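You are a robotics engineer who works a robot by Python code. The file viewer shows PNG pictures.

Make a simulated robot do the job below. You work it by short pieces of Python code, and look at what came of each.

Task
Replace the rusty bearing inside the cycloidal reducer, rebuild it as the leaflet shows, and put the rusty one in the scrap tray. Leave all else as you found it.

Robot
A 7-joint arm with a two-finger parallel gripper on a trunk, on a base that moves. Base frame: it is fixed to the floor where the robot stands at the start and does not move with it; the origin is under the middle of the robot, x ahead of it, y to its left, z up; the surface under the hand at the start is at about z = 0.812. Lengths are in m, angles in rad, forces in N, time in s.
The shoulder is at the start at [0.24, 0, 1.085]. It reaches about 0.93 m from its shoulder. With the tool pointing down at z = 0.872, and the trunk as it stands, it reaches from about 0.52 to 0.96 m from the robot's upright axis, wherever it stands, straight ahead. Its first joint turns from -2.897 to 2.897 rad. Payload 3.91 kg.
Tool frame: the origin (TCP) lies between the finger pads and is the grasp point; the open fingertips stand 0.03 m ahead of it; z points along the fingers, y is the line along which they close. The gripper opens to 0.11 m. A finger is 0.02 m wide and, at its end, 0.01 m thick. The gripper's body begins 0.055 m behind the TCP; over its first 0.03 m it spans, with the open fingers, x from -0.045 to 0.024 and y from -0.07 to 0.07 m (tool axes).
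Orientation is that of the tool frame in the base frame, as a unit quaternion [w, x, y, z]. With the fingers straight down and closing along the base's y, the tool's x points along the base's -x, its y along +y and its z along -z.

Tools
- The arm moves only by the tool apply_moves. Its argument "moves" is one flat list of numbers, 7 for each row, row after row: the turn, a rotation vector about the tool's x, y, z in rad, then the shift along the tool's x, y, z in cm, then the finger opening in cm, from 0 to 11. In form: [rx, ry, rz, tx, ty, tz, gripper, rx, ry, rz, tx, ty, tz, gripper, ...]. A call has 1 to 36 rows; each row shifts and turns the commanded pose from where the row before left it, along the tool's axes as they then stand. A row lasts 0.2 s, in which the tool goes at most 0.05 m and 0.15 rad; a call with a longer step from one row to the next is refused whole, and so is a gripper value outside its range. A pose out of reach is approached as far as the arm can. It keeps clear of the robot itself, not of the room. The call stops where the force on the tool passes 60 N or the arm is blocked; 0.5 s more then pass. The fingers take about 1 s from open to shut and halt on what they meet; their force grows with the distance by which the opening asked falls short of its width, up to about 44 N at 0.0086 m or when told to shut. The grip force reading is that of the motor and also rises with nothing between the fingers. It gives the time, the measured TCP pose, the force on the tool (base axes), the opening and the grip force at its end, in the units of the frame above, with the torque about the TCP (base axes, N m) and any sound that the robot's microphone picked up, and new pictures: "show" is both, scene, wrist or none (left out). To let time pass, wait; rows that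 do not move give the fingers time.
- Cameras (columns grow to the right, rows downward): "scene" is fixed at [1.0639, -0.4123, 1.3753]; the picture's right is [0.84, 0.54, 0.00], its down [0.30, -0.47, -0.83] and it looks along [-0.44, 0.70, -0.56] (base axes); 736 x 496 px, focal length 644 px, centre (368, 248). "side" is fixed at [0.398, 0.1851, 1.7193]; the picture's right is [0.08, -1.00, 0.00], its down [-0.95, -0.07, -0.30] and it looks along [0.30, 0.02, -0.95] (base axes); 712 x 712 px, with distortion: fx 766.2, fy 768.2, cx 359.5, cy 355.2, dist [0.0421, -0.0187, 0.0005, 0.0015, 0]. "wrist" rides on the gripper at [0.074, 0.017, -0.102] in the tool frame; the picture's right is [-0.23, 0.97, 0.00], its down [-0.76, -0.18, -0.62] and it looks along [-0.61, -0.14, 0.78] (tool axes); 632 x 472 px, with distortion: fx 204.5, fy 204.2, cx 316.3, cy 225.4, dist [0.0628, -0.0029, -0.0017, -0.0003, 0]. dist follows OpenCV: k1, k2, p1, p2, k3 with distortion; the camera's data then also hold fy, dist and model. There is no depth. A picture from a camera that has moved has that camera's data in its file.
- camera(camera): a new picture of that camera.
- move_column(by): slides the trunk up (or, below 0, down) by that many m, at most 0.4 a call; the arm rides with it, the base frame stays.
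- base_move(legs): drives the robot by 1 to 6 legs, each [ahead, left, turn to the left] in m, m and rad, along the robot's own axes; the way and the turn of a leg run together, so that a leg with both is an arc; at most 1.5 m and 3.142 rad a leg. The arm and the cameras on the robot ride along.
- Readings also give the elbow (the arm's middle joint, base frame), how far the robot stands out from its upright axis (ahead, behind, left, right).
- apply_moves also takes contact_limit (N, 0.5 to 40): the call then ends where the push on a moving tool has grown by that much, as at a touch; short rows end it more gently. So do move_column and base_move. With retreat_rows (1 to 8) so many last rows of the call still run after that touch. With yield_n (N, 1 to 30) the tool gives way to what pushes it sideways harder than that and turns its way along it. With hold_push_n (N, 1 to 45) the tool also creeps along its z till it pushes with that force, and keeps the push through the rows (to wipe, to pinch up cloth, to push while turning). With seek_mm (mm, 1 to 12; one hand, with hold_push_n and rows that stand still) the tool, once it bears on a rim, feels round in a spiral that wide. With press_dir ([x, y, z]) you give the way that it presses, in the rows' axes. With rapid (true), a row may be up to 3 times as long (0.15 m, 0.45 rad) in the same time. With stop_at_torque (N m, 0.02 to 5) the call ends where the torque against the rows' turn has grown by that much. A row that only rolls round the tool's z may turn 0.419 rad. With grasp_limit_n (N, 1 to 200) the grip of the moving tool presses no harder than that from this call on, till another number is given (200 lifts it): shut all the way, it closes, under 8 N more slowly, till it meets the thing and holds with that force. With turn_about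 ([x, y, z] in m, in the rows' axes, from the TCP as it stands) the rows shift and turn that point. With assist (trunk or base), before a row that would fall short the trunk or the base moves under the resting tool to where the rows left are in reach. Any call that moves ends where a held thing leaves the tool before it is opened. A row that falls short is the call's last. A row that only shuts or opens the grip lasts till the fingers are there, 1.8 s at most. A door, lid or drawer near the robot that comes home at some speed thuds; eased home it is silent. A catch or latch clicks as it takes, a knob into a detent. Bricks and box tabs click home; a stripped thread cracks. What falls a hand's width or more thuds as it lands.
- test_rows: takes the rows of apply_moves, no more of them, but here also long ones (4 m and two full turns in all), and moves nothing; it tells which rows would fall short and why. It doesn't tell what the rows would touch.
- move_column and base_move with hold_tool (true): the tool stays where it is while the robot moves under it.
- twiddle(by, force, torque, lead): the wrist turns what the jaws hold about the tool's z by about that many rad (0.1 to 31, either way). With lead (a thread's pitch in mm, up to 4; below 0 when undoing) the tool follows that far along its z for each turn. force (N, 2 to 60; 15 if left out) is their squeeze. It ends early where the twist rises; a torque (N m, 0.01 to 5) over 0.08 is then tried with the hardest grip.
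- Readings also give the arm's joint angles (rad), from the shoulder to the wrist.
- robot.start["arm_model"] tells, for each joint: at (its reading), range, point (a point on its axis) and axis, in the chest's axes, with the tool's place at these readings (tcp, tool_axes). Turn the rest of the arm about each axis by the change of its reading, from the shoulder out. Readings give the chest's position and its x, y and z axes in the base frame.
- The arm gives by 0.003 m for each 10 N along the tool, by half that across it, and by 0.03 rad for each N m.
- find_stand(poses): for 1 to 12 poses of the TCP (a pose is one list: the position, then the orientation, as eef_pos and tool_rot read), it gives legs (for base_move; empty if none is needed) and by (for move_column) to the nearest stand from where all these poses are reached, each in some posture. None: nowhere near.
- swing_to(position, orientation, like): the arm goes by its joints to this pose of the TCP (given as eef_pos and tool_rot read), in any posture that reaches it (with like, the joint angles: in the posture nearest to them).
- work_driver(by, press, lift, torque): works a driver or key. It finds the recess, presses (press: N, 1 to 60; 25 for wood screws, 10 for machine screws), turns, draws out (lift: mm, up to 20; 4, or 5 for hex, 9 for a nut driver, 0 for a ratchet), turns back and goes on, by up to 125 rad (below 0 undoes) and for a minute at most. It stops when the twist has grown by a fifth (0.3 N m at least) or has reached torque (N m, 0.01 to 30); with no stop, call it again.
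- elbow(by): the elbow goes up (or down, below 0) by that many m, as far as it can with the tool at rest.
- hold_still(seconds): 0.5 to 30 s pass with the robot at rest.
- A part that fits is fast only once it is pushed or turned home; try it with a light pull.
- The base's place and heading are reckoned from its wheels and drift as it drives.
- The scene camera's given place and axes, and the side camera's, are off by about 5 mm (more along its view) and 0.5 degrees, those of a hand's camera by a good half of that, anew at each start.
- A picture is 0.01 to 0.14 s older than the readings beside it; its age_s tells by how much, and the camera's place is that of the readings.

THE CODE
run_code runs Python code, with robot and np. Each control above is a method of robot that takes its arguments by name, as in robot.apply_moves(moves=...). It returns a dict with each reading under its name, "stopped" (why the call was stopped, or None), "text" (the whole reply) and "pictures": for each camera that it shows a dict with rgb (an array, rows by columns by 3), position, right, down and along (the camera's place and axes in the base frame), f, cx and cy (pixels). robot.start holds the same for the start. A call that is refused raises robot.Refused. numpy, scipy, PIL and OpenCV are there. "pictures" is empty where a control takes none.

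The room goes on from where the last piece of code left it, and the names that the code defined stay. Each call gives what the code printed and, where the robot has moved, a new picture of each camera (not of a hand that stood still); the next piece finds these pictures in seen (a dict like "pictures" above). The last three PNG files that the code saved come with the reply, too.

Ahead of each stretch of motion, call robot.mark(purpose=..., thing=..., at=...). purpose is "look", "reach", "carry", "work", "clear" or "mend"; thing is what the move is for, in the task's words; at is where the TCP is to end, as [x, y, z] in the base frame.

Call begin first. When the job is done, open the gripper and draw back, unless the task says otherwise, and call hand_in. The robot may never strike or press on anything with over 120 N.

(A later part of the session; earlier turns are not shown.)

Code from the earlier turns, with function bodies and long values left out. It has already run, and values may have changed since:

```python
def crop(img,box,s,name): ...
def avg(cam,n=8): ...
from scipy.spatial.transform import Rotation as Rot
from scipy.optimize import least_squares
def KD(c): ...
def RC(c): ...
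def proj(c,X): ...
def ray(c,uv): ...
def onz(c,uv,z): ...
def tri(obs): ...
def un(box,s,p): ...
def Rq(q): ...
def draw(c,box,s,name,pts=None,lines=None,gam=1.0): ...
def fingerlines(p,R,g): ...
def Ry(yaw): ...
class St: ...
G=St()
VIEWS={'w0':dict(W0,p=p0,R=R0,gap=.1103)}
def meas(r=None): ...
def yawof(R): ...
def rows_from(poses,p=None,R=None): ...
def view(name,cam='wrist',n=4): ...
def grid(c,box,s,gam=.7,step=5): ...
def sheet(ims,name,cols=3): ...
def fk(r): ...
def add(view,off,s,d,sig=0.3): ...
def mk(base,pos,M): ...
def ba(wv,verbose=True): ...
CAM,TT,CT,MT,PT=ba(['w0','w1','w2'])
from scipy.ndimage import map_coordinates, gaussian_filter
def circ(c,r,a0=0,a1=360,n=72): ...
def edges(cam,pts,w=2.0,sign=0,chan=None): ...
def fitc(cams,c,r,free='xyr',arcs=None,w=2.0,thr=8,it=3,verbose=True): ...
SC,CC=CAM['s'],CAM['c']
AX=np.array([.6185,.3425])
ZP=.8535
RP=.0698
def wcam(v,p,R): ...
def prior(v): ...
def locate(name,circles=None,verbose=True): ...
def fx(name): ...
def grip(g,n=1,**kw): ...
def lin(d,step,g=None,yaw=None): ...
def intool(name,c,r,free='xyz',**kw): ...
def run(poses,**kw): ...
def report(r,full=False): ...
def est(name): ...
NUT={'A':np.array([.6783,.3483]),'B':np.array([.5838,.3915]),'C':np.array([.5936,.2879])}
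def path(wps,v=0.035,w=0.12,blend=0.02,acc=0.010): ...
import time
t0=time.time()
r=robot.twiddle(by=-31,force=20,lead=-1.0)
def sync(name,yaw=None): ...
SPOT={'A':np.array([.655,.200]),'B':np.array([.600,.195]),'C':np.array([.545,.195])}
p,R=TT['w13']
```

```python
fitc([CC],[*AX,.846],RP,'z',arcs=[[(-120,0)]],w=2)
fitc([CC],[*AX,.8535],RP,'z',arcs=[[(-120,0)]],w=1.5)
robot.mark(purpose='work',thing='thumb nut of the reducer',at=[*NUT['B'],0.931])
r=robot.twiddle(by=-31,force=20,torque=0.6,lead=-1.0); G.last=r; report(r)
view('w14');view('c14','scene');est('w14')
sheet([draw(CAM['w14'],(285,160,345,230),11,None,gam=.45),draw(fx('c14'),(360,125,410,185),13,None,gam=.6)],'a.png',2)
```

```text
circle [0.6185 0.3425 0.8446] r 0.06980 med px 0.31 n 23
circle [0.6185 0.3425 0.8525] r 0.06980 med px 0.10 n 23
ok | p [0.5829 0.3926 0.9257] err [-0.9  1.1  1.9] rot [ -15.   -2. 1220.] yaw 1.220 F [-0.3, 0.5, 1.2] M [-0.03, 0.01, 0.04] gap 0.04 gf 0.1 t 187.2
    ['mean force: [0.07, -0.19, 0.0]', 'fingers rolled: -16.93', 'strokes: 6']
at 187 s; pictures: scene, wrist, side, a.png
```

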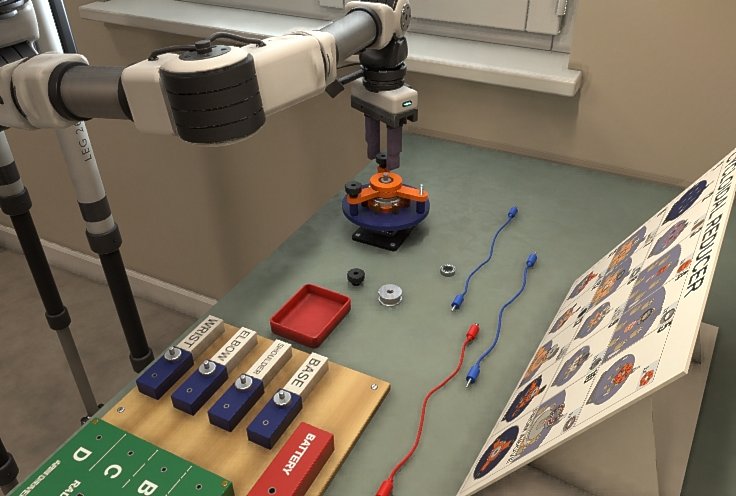

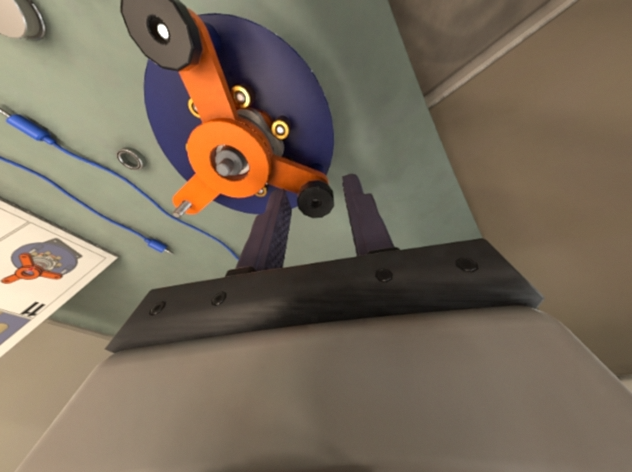

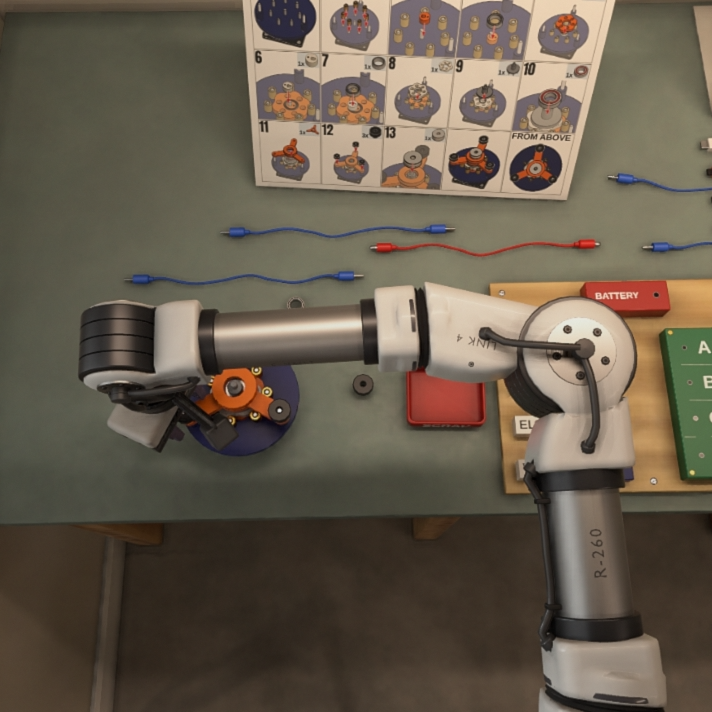

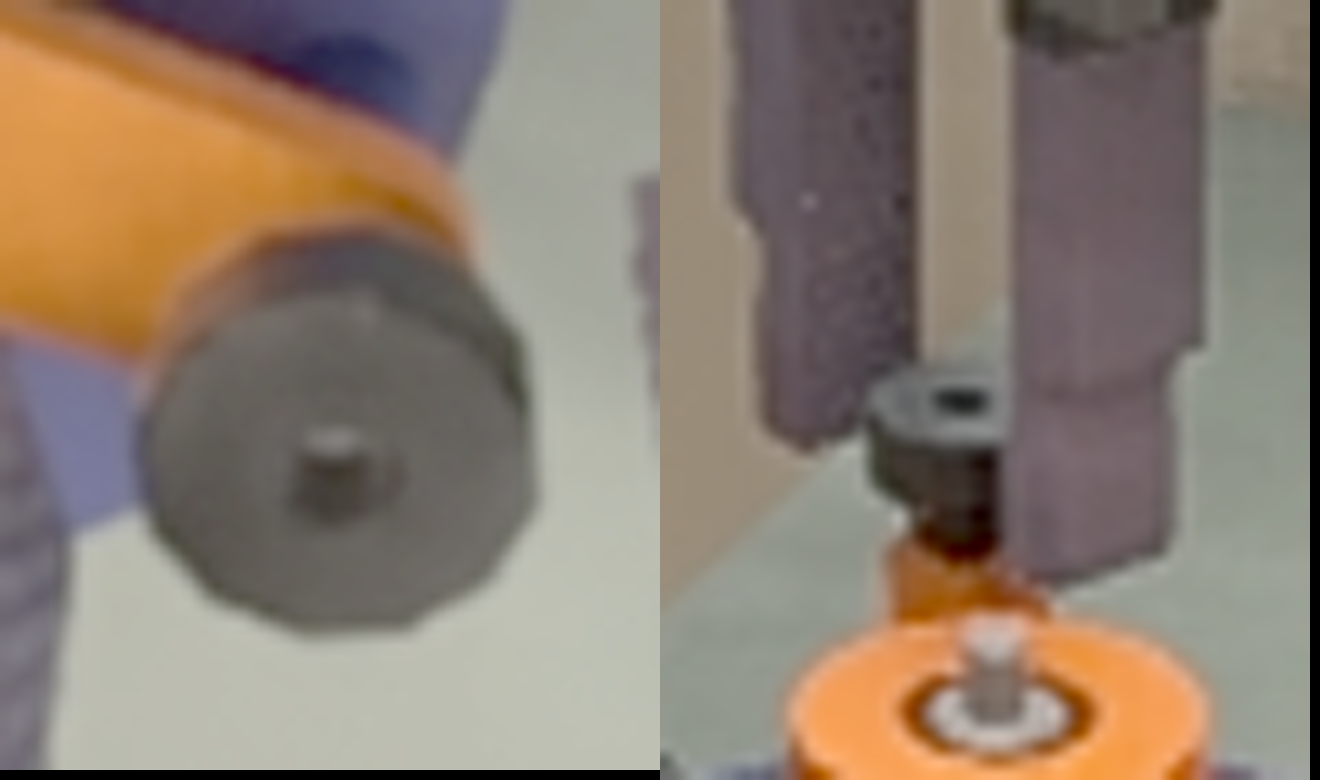

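```python
def rimpts(campos,n=180):
    P=circ([*AX,ZP],RP,0,360,n); nrm=(P[:,:2]-AX)/RP
    out=((campos[:2]-P[:,:2])*nrm).sum(1)>0
    P[out,2]=ZP-.008
    return P
def locate(name,verbose=True,pins=None):
    v=VIEWS[name]; pm,Rm=prior(v); x=np.zeros(6)
    pose=lambda x:(pm+x[:3],Rot.from_rotvec(x[3:]).as_matrix()@Rm)
    im=v['rgb'].astype(float); sm=lambda q:np.stack([map_coordinates(im[...,j],[q[:,1],q[:,0]],order=1,mode='nearest') for j in range(3)],-1)
    for k in range(3):
        cam=wcam(v,*pose(x)); P=rimpts(cam['position']); e,nr,g=edges(cam,P,3 if k==0 else 1.2)
        a,b=sm(e+2.5*nr),sm(e-2.5*nr); blue=lambda u:(u[:,2]>u[:,1]+8); grn=lambda u:(u[:,1]>u[:,2]+4)&(u[:,1]>u[:,0]-6)
        ok=(g>8)&((blue(a)&grn(b))|(blue(b)&grn(a)))&(e[:,1]>3)&(e[:,0]>3)&(e[:,0]<628)
        P,e,nr=P[ok],e[ok],nr[ok]
        f=lambda x:np.r_[((proj(wcam(v,*pose(x)),P)-e)*nr).sum(1)/.5,x[:3]/.0007,x[3:]/.0015]
        s=least_squares(f,x,x_scale=.001,loss='soft_l1');x=s.x
    p,R=pose(x); CAM[name]=wcam(v,p,R); TT[name]=(p,R)
    if verbose: print(name,'true p',p,'tip',p+R@[0,0,.03],'corr',(x*1000).round(1),'vs cmd',((p-G.p)*1000).round(2),'tilt',(R[:2,2]*1000).round(1),'yaw %.3f'%yawof(R),'n',len(P),'med px %.2f'%(np.median(abs(s.fun[:-6]))*.5))
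    return p,R
locate('w13');locate('w14');intool('w14',[*NUT['B'],.906],.0124,'xyz',arcs=[[(-30,170)]])
r=robot.twiddle(by=-15,force=20,lead=-1.0); G.last=r; report(r)
view('w15');view('c15','scene');locate('w15')
sheet([draw(CAM['w15'],(285,160,345,230),11,None,gam=.45),draw(fx('c15'),(360,125,410,185),13,None,gam=.6)],'a.png',2)
```

```text
w13 true p [0.5841 0.3926 0.9239] tip [0.5838 0.3925 0.8939] corr [-0.1 -0.5  1.  -0.6 -0.5 -0.1] vs cmd [0.28 1.12 0.05] tilt [-7.9 -3.5] yaw 0.001 n 107 med px 0.10
w14 true p [0.5834 0.3917 0.9249] tip [0.5837 0.3914 0.8949] corr [ 0.4 -0.7 -0.3  0.2 -0.   0. ] vs cmd [-0.39  0.22  1.06] tilt [ 8.7 -9. ] yaw 1.220 n 114 med px 0.10
circle [0.583  0.3907 0.908 ] r 0.01240 med px 0.15 n 40
  in tool mm [ 1.03  0.26 16.89]
STOP | p [0.5832 0.391  0.9302] err [-0.6 -0.5  6.4] rot [ -11.   -6. 1218.] yaw 1.218 F [0.8, -0.4, -0.6] M [-0.02, 0.03, -0.01] gap 0.0249 gf 16.9 t 203.6
    ['fingers rolled: -3.142', 'strokes: 2', 'stopped: it has come off its thread and is still held']
w15 true p [0.5835 0.3914 0.9302] tip [0.5838 0.3913 0.9002] corr [ 0.  -0.   0.2  0.5 -0.2 -0. ] vs cmd [-0.28 -0.06  6.4 ] tilt [ 9.2 -3.2] yaw 1.219 n 117 med px 0.10
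at 204 s; pictures: scene, wrist, side, a.png
```

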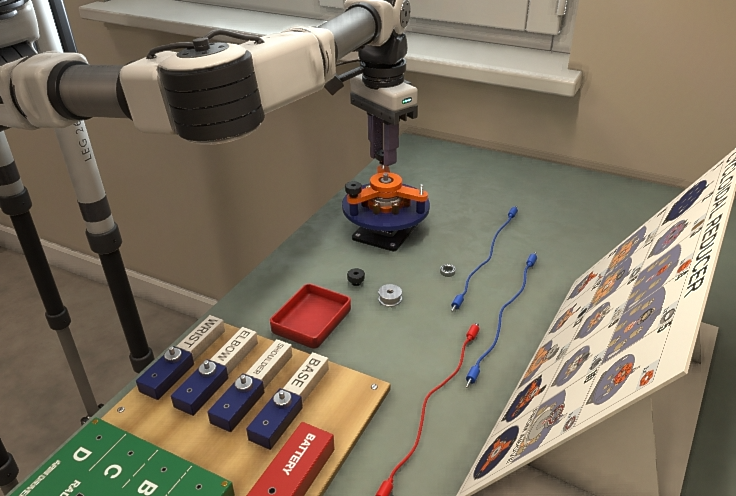

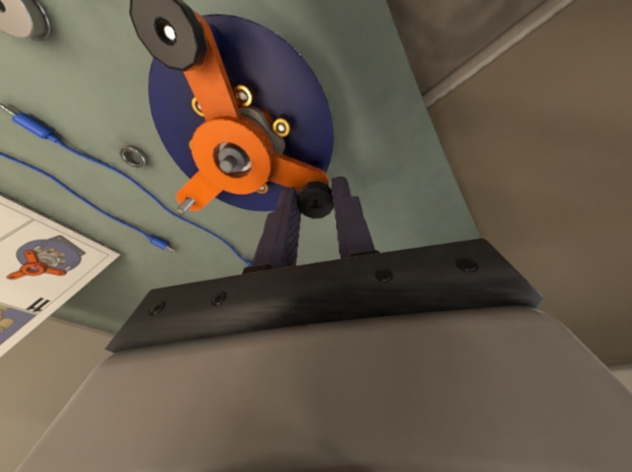

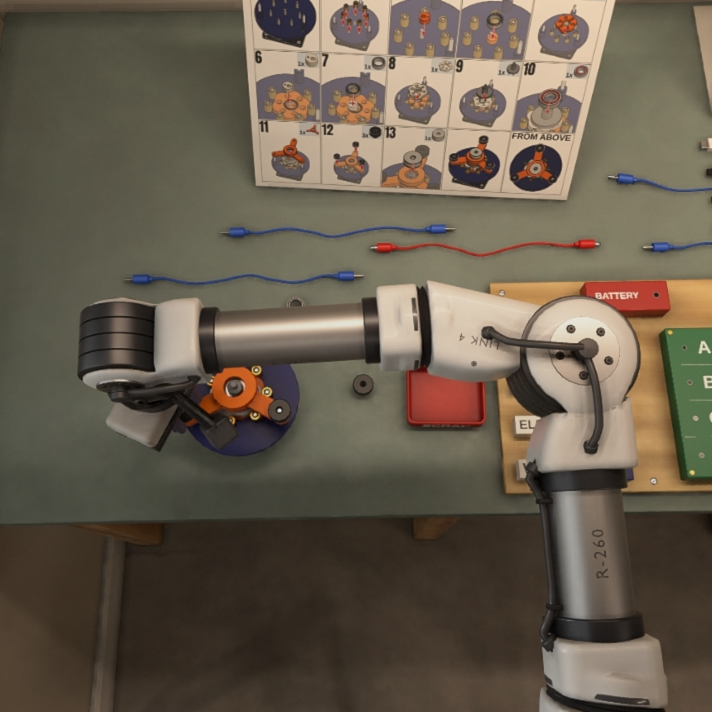

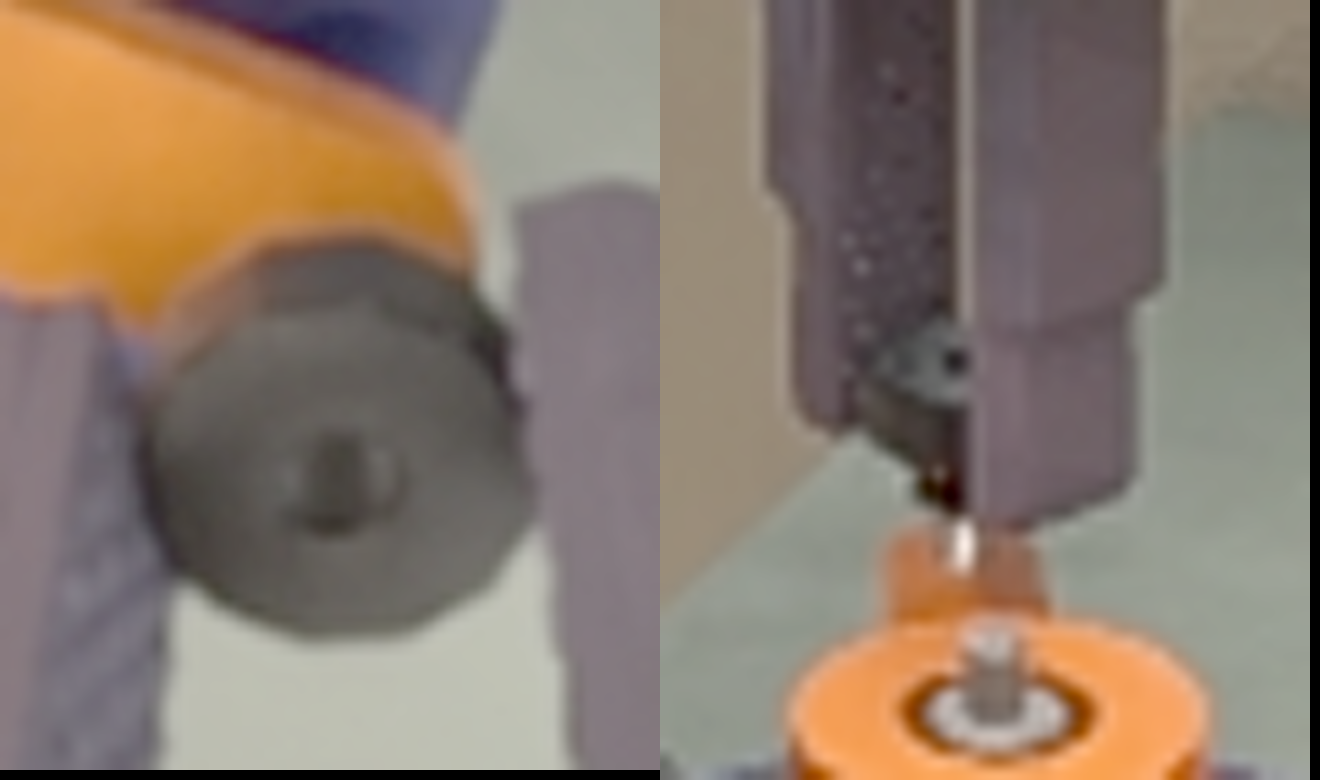

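```python
def park_nut(k,name):
    sync(name); G.g=0
    robot.mark(purpose='carry',thing='thumb nut of the reducer',at=[*SPOT[k],0.836])
    run(lin([0,0,.013],.0035),grasp_limit_n=20,contact_limit=10)
    if G.last['stopped']: return False
    y0=yawof(G.R); mid=G.p[:2]*.3+SPOT[k]*.7
    run(path([((*G.p[:2],.964),None,None),((*mid,.96),y0*.25,None),((*SPOT[k],.90),0,None),((*SPOT[k],.8425),0,None)],blend=.03))
    run(lin([0,0,-.012],.0012),contact_limit=2.5)
    return bool(G.last['stopped'])
if park_nut('B','w15'):
    robot.mark(purpose='clear',thing='thumb nut of the reducer',at=[*SPOT['B'],0.88])
    grip(3.6)
    view('w16');est('w16');p,R=TT['w16'];intool('w16',p+R@[0,0,.019],.0124,'xy',arcs=[[(-100,100)]])
    robot.mark(purpose='reach',thing='thumb nut of the reducer',at=[*NUT['C'],0.9238])
    run(path([((*SPOT['B'],.955),0,None),((*NUT['C'],.96),0,None),((*NUT['C'],.9238),0,None)],blend=.025,acc=.009))
    view('w17');locate('w17')
    p,R=TT['w17']
    intool('w17',[*NUT['C'],.9035],.0124,'xy',arcs=[[(-100,100)]])
    draw(CAM['w17'],(255,90,480,270),6,'a.png',lines=[circ([*NUT['C'],.9035],.0124),circ([*AX,ZP],RP)]+fingerlines(p,R,G.last['finger_gap']),gam=.7)
```

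```text
ok | p [0.583  0.391  0.9425] err [-0.5 -0.4 -0.7] rot [ -5. -11.  -1.] yaw 1.218 F [0.6, -1.1, 0.1] M [0.0, -0.01, -0.02] gap 0.0249 gf 16.7 t 204.8
ok | p [0.6006 0.1945 0.843 ] err [ 0.6 -0.5  0.5] rot [-8. -8.  0.] yaw 0.000 F [0.1, 0.8, -0.8] M [0.02, 0.02, 0.03] gap 0.0249 gf 16.9 t 208.4
STOP | p [0.6017 0.1948 0.8364] err [ 1.7 -0.2  0. ] rot [-8. -8.  0.] yaw 0.000 F [-0.8, 0.7, 1.8] M [-0.02, -0.03, -0.02] gap 0.0249 gf 16.3 t 210.5
    ["stopped in row 8: the force on the tool changed by as much as was asked; the commanded pose now lies on the row's line, as far along as the tool got"]
ok | p [0.6016 0.1948 0.8364] err [ 1.6 -0.2  0. ] rot [-8. -8.  0.] yaw 0.000 F [0.6, 0.7, -0.1] M [0.0, -0.01, 0.02] gap 0.0361 gf 0.0 t 211.5
    ['mean force: [0.09, 0.0, 0.15]']
circle [0.6027 0.1951 0.8168] r 0.01240 med px 0.12 n 40
  in tool mm [-1.36 -0.24 19.01]
ok | p [0.5936 0.2887 0.922 ] err [ 0.   0.8 -1.8] rot [ -4. -12.  -2.] yaw -0.002 F [-0.1, -0.2, 0.5] M [0.03, 0.01, 0.03] gap 0.0361 gf 0.0 t 214.0
w17 true p [0.5935 0.2878 0.9243] tip [0.5938 0.2877 0.8943] corr [-0.1 -0.4  1.4  1.5 -0.7 -0. ] vs cmd [-0.1  -0.1   0.54] tilt [11.5 -3.5] yaw -0.000 n 109 med px 0.11
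circle [0.5939 0.2877 0.9035] r 0.01240 med px 0.18 n 39
  in tool mm [-0.19  0.   20.85]
at 214 s; pictures: scene, wrist, side, a.png
```

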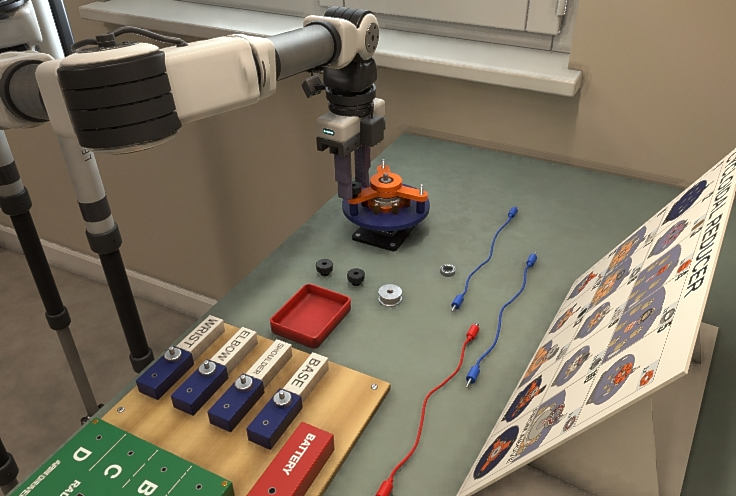

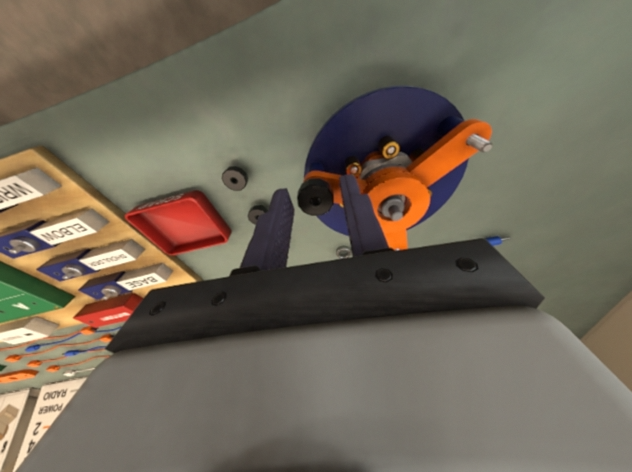

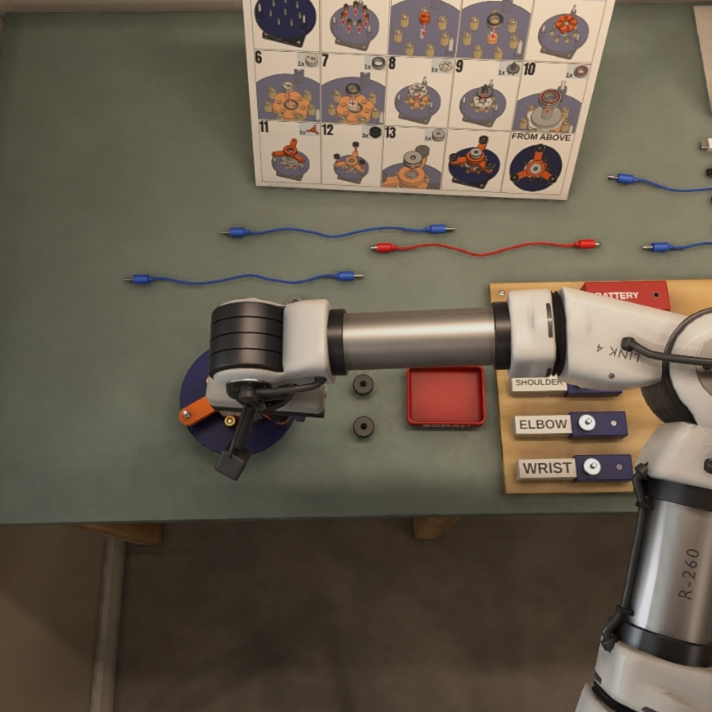

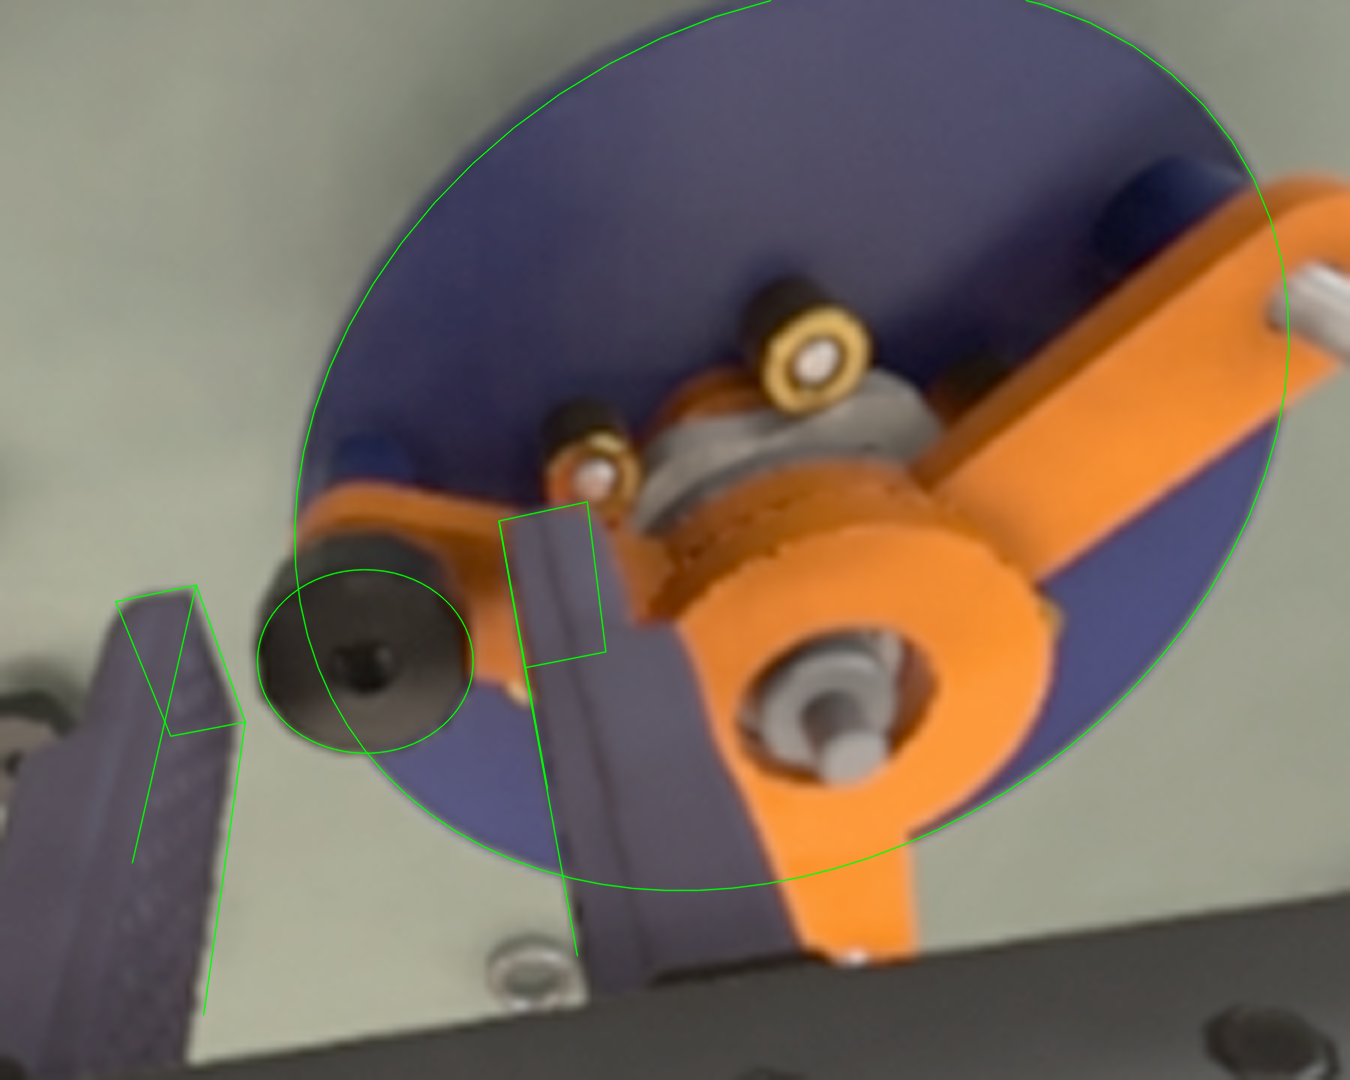

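```python
robot.mark(purpose='work',thing='thumb nut of the reducer',at=[*NUT['C'],0.931])
r=robot.twiddle(by=-31,force=20,torque=0.6,lead=-1.0); G.last=r; report(r)
if not r['stopped'] and r['finger_gap']>0.03:
    r=robot.twiddle(by=-12,force=20,lead=-1.0); G.last=r; report(r)
view('w18');view('c18','scene');locate('w18')
sheet([draw(CAM['w18'],(285,160,345,230),11,None,gam=.45),draw(fx('c18'),(330,155,380,215),13,None,gam=.6)],'a.png',2)
```

```text
ok | p [0.5929 0.2879 0.9262] err [-0.7  0.   2.4] rot [   8.  -10. 1050.] yaw 1.050 F [-0.9, 0.0, 0.0] M [-0.04, -0.01, -0.01] gap 0.0386 gf 0.1 t 283.1
    ['mean force: [-0.08, -0.21, 0.05]', 'fingers rolled: -16.755', 'strokes: 6']
STOP | p [0.5941 0.2868 0.9307] err [ 0.5 -1.1  6.9] rot [   6.   -6. 1049.] yaw 1.049 F [0.3, -0.2, 0.1] M [-0.02, -0.03, 0.0] gap 0.0248 gf 17.1 t 299.6
    ['fingers rolled: -3.142', 'strokes: 2', 'stopped: it has come off its thread and is still held']
w18 true p [0.5938 0.288  0.9315] tip [0.5938 0.2882 0.9015] corr [0.1 0.6 0.2 0.8 0.1 0. ] vs cmd [0.18 0.05 7.74] tilt [0.9 9. ] yaw 1.050 n 93 med px 0.10
at 300 s; pictures: scene, wrist, side, a.png
```

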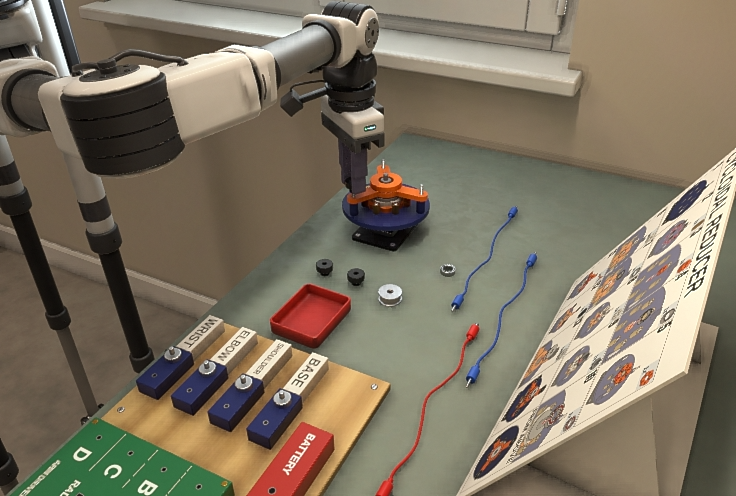

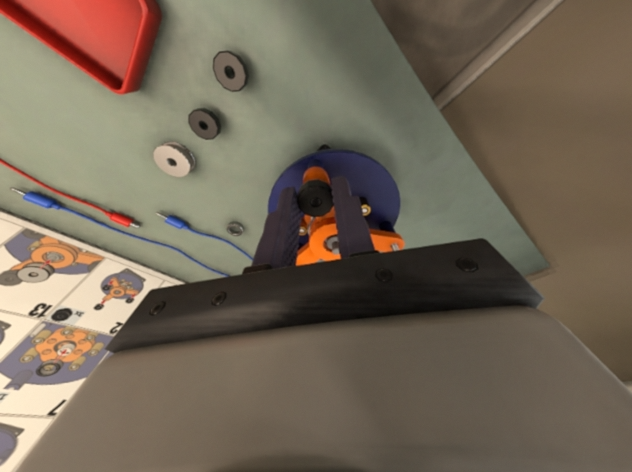

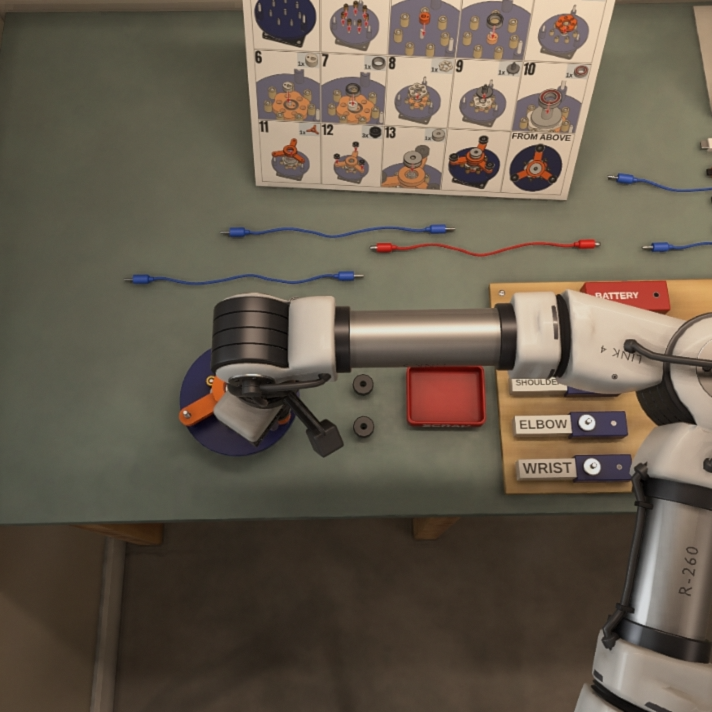

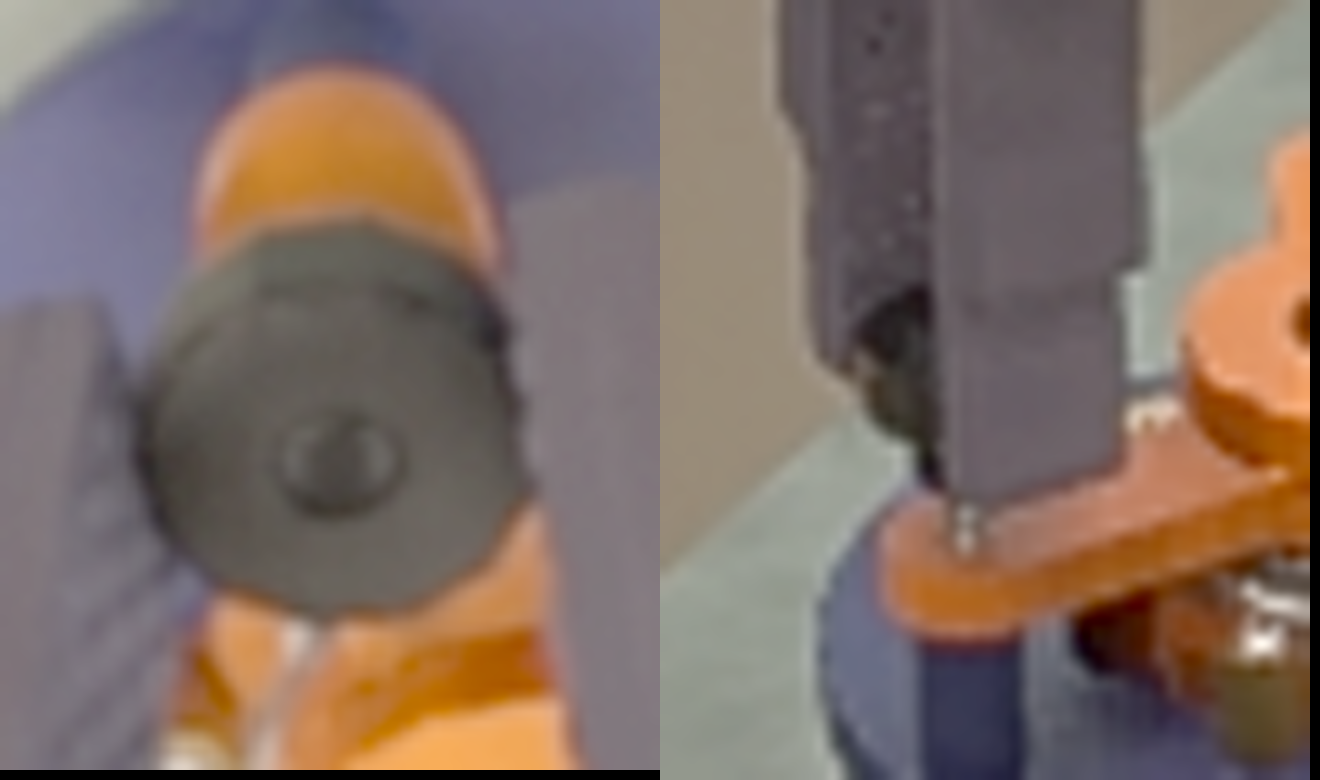

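```python
def sync(name,yaw=None):
    p,R=TT[name]; G.p=p.copy(); G.R=R.copy()
if park_nut('C','w18'):
    robot.mark(purpose='clear',thing='thumb nut of the reducer',at=[*SPOT['C'],0.88])
    grip(3.6)
    view('w19');est('w19');p,R=TT['w19'];intool('w19',p+R@[0,0,.019],.0124,'xy',arcs=[[(-100,100)]])
    view('s19','side');view('c19','scene')
    robot.mark(purpose='reach',thing='spider (top bracket) of the reducer',at=[*AX,0.9168])
    run(path([((*SPOT['C'],.90),0,None),((.555,.215,.96),0,6.2),((*AX,.962),0,None),((*AX,.935),0,None)],blend=.025,acc=.009))
    view('w20');locate('w20');view('c20','scene')
    p,R=TT['w20']
    draw(CAM['w20'],(215,60,420,260),6,'a.png',lines=[circ([*AX,.8947],.025),circ([*AX,ZP],RP)]+fingerlines(p,R,G.last['finger_gap']),gam=.7)
    draw(fx('c19'),(335,150,440,240),12,'b.png',lines=[circ([*AX,.8947],.025),circ([*AX,.8845],.025),circ([*NUT['A'],.8845],.0095),circ([*NUT['C'],.8845],.0095),circ([*NUT['A'],.8765],.0095)],gam=.7)
```

```text
ok | p [0.5935 0.2879 0.9437] err [-0.3 -0.1 -0.8] rot [ 1. -0. -1.] yaw 1.049 F [-0.5, -0.5, -0.5] M [-0.01, -0.01, 0.01] gap 0.0248 gf 17.8 t 300.7
ok | p [0.5447 0.1951 0.8421] err [-0.3  0.1 -0.4] rot [0. 2. 4.] yaw 0.004 F [-0.1, 0.7, -1.3] M [-0.04, -0.01, 0.02] gap 0.0248 gf 17.2 t 304.0
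STOP | p [0.5447 0.1952 0.8378] err [-0.3  0.2 -0. ] rot [0. 0. 4.] yaw 0.004 F [-0.1, -0.2, 0.6] M [0.01, 0.01, -0.02] gap 0.0248 gf 17.4 t 305.7
    ["stopped in row 6: the force on the tool changed by as much as was asked; the commanded pose now lies on the row's line, as far along as the tool got"]
ok | p [0.5447 0.1951 0.8378] err [-0.3  0.1 -0. ] rot [0. 2. 4.] yaw 0.004 F [0.6, 0.4, 0.3] M [0.01, 0.0, 0.04] gap 0.0357 gf 0.0 t 306.4
    ['mean force: [-0.06, -0.15, -0.12]']
circle [0.5448 0.1952 0.8188] r 0.01240 med px 0.11 n 40
  in tool mm [ 0.22  0.   19.  ]
ok | p [0.6182 0.3426 0.9356] err [-0.3  0.1  0.6] rot [0. 0. 4.] yaw 0.004 F [-0.7, 0.4, 0.5] M [0.0, 0.02, -0.01] gap 0.0616 gf 0.0 t 309.4
w20 true p [0.6189 0.3427 0.9359] tip [0.6189 0.3428 0.9059] corr [ 0.6  0.2  0.6  0.4 -0.9 -0. ] vs cmd [0.44 0.24 0.93] tilt [-0.   0.9] yaw 0.003 n 119 med px 0.10
at 309 s; pictures: scene, wrist, side, a.png, b.png
```

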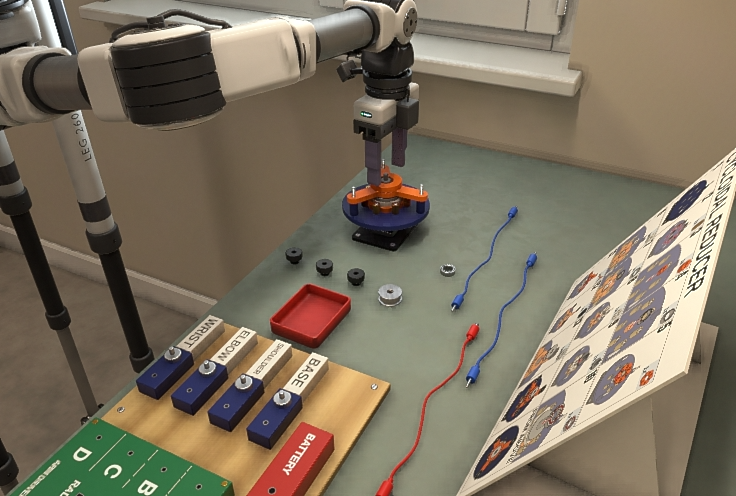

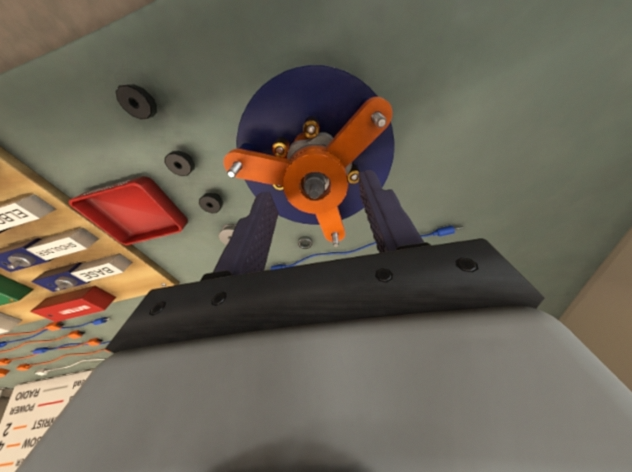

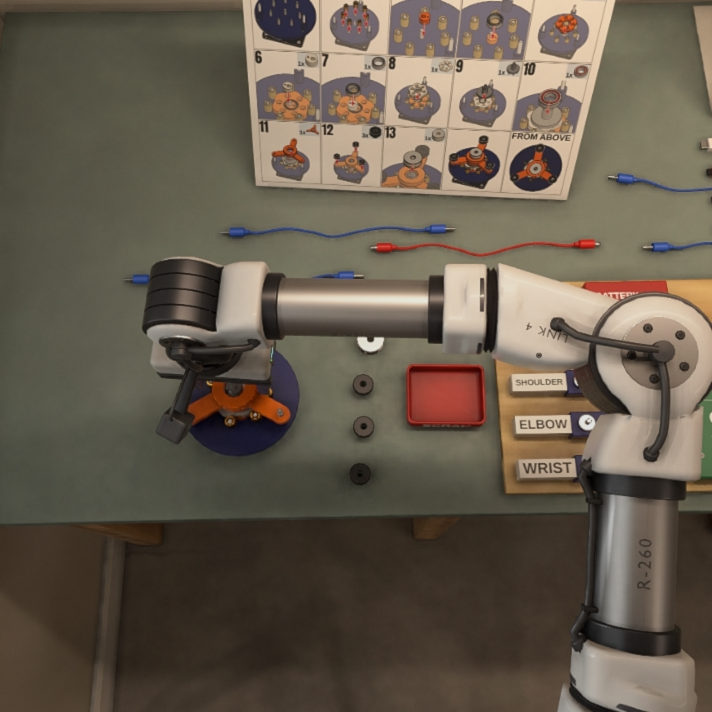

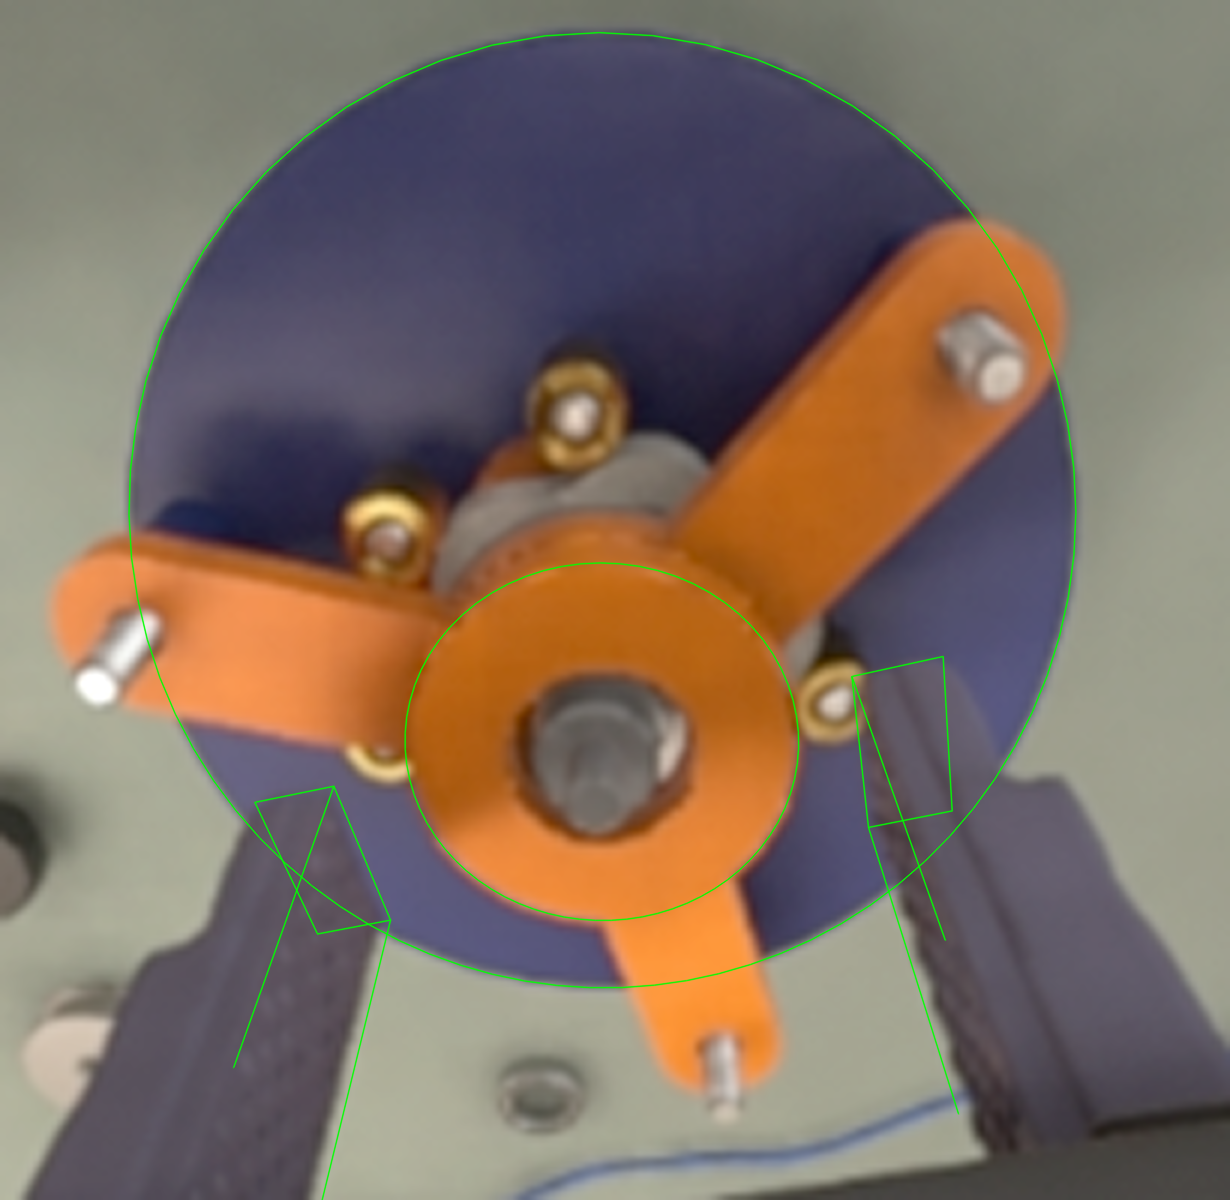

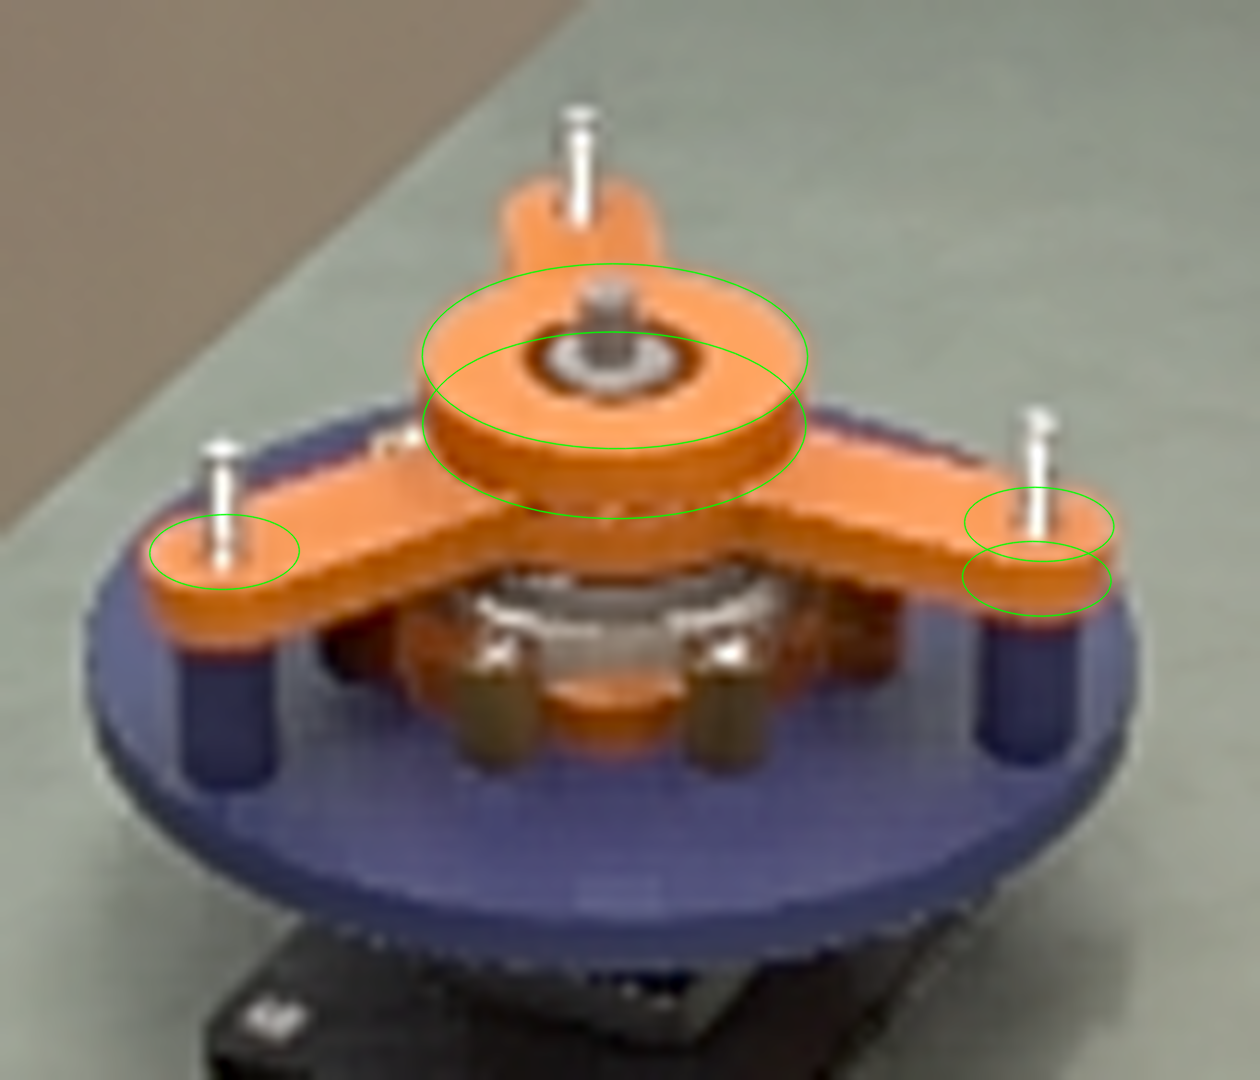

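```python
run(path([((AX[0]-.0002,AX[1]-.0002,.9157),0,None)],v=.012,acc=.005))
robot.mark(purpose='work',thing='spider (top bracket) of the reducer',at=[*AX,0.955])
grip(0,grasp_limit_n=35)
view('w21');locate('w21');intool('w21',[*AX,.8947],.025,'xy',arcs=[[(-60,60)]])
run(lin([0,0,.039],.003),contact_limit=30)
view('w22');locate('w22');view('c22','scene')
p,R=TT['w22'];intool('w22',p+R@[0,0,.0215],.025,'xy',arcs=[[(-60,60)]])
draw(CAM['w22'],(215,60,420,260),6,'a.png',gam=.7)
draw(fx('c22'),(335,125,440,240),11,'b.png',gam=.7)
```

```text
ok | p [0.618  0.3424 0.9154] err [-0.3  0.1 -0.3] rot [0. 0. 4.] yaw 0.004 F [-0.4, -0.7, 1.3] M [-0.06, 0.01, 0.04] gap 0.0616 gf 0.1 t 310.4
ok | p [0.618  0.3424 0.9156] err [-0.3  0.1 -0.1] rot [0. 0. 4.] yaw 0.004 F [-0.5, 0.1, 0.3] M [-0.01, 0.04, 0.0] gap 0.0487 gf 33.4 t 311.6
    ['mean force: [0.09, -0.01, 0.35]']
w21 true p [0.6183 0.3425 0.9164] tip [0.6183 0.3425 0.8864] corr [ 0.7  0.1  1.1  0.3 -1.4 -0. ] vs cmd [0.02 0.2  0.67] tilt [0.1 1. ] yaw 0.004 n 115 med px 0.10
circle [0.6189 0.3423 0.8947] r 0.02500 med px 0.15 n 24
  in tool mm [-0.57 -0.19 21.67]
ok | p [0.6182 0.3425 0.9551] err [-0.1  0.2  0.4] rot [0. 0. 4.] yaw 0.004 F [0.1, 0.0, 0.1] M [0.02, -0.03, -0.01] gap 0.0487 gf 33.2 t 314.6
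w22 true p [0.6184 0.3422 0.9541] tip [0.6184 0.3423 0.9241] corr [ 0.4 -0.3 -0.6  0.1 -0.3 -0. ] vs cmd [ 0.07 -0.06 -0.57] tilt [0.2 1.2] yaw 0.004 n 84 med px 0.10
circle [0.6184 0.3421 0.9326] r 0.02500 med px 0.18 n 24
  in tool mm [-0.07 -0.15 21.5 ]
at 315 s; pictures: scene, wrist, side, a.png, b.png
```

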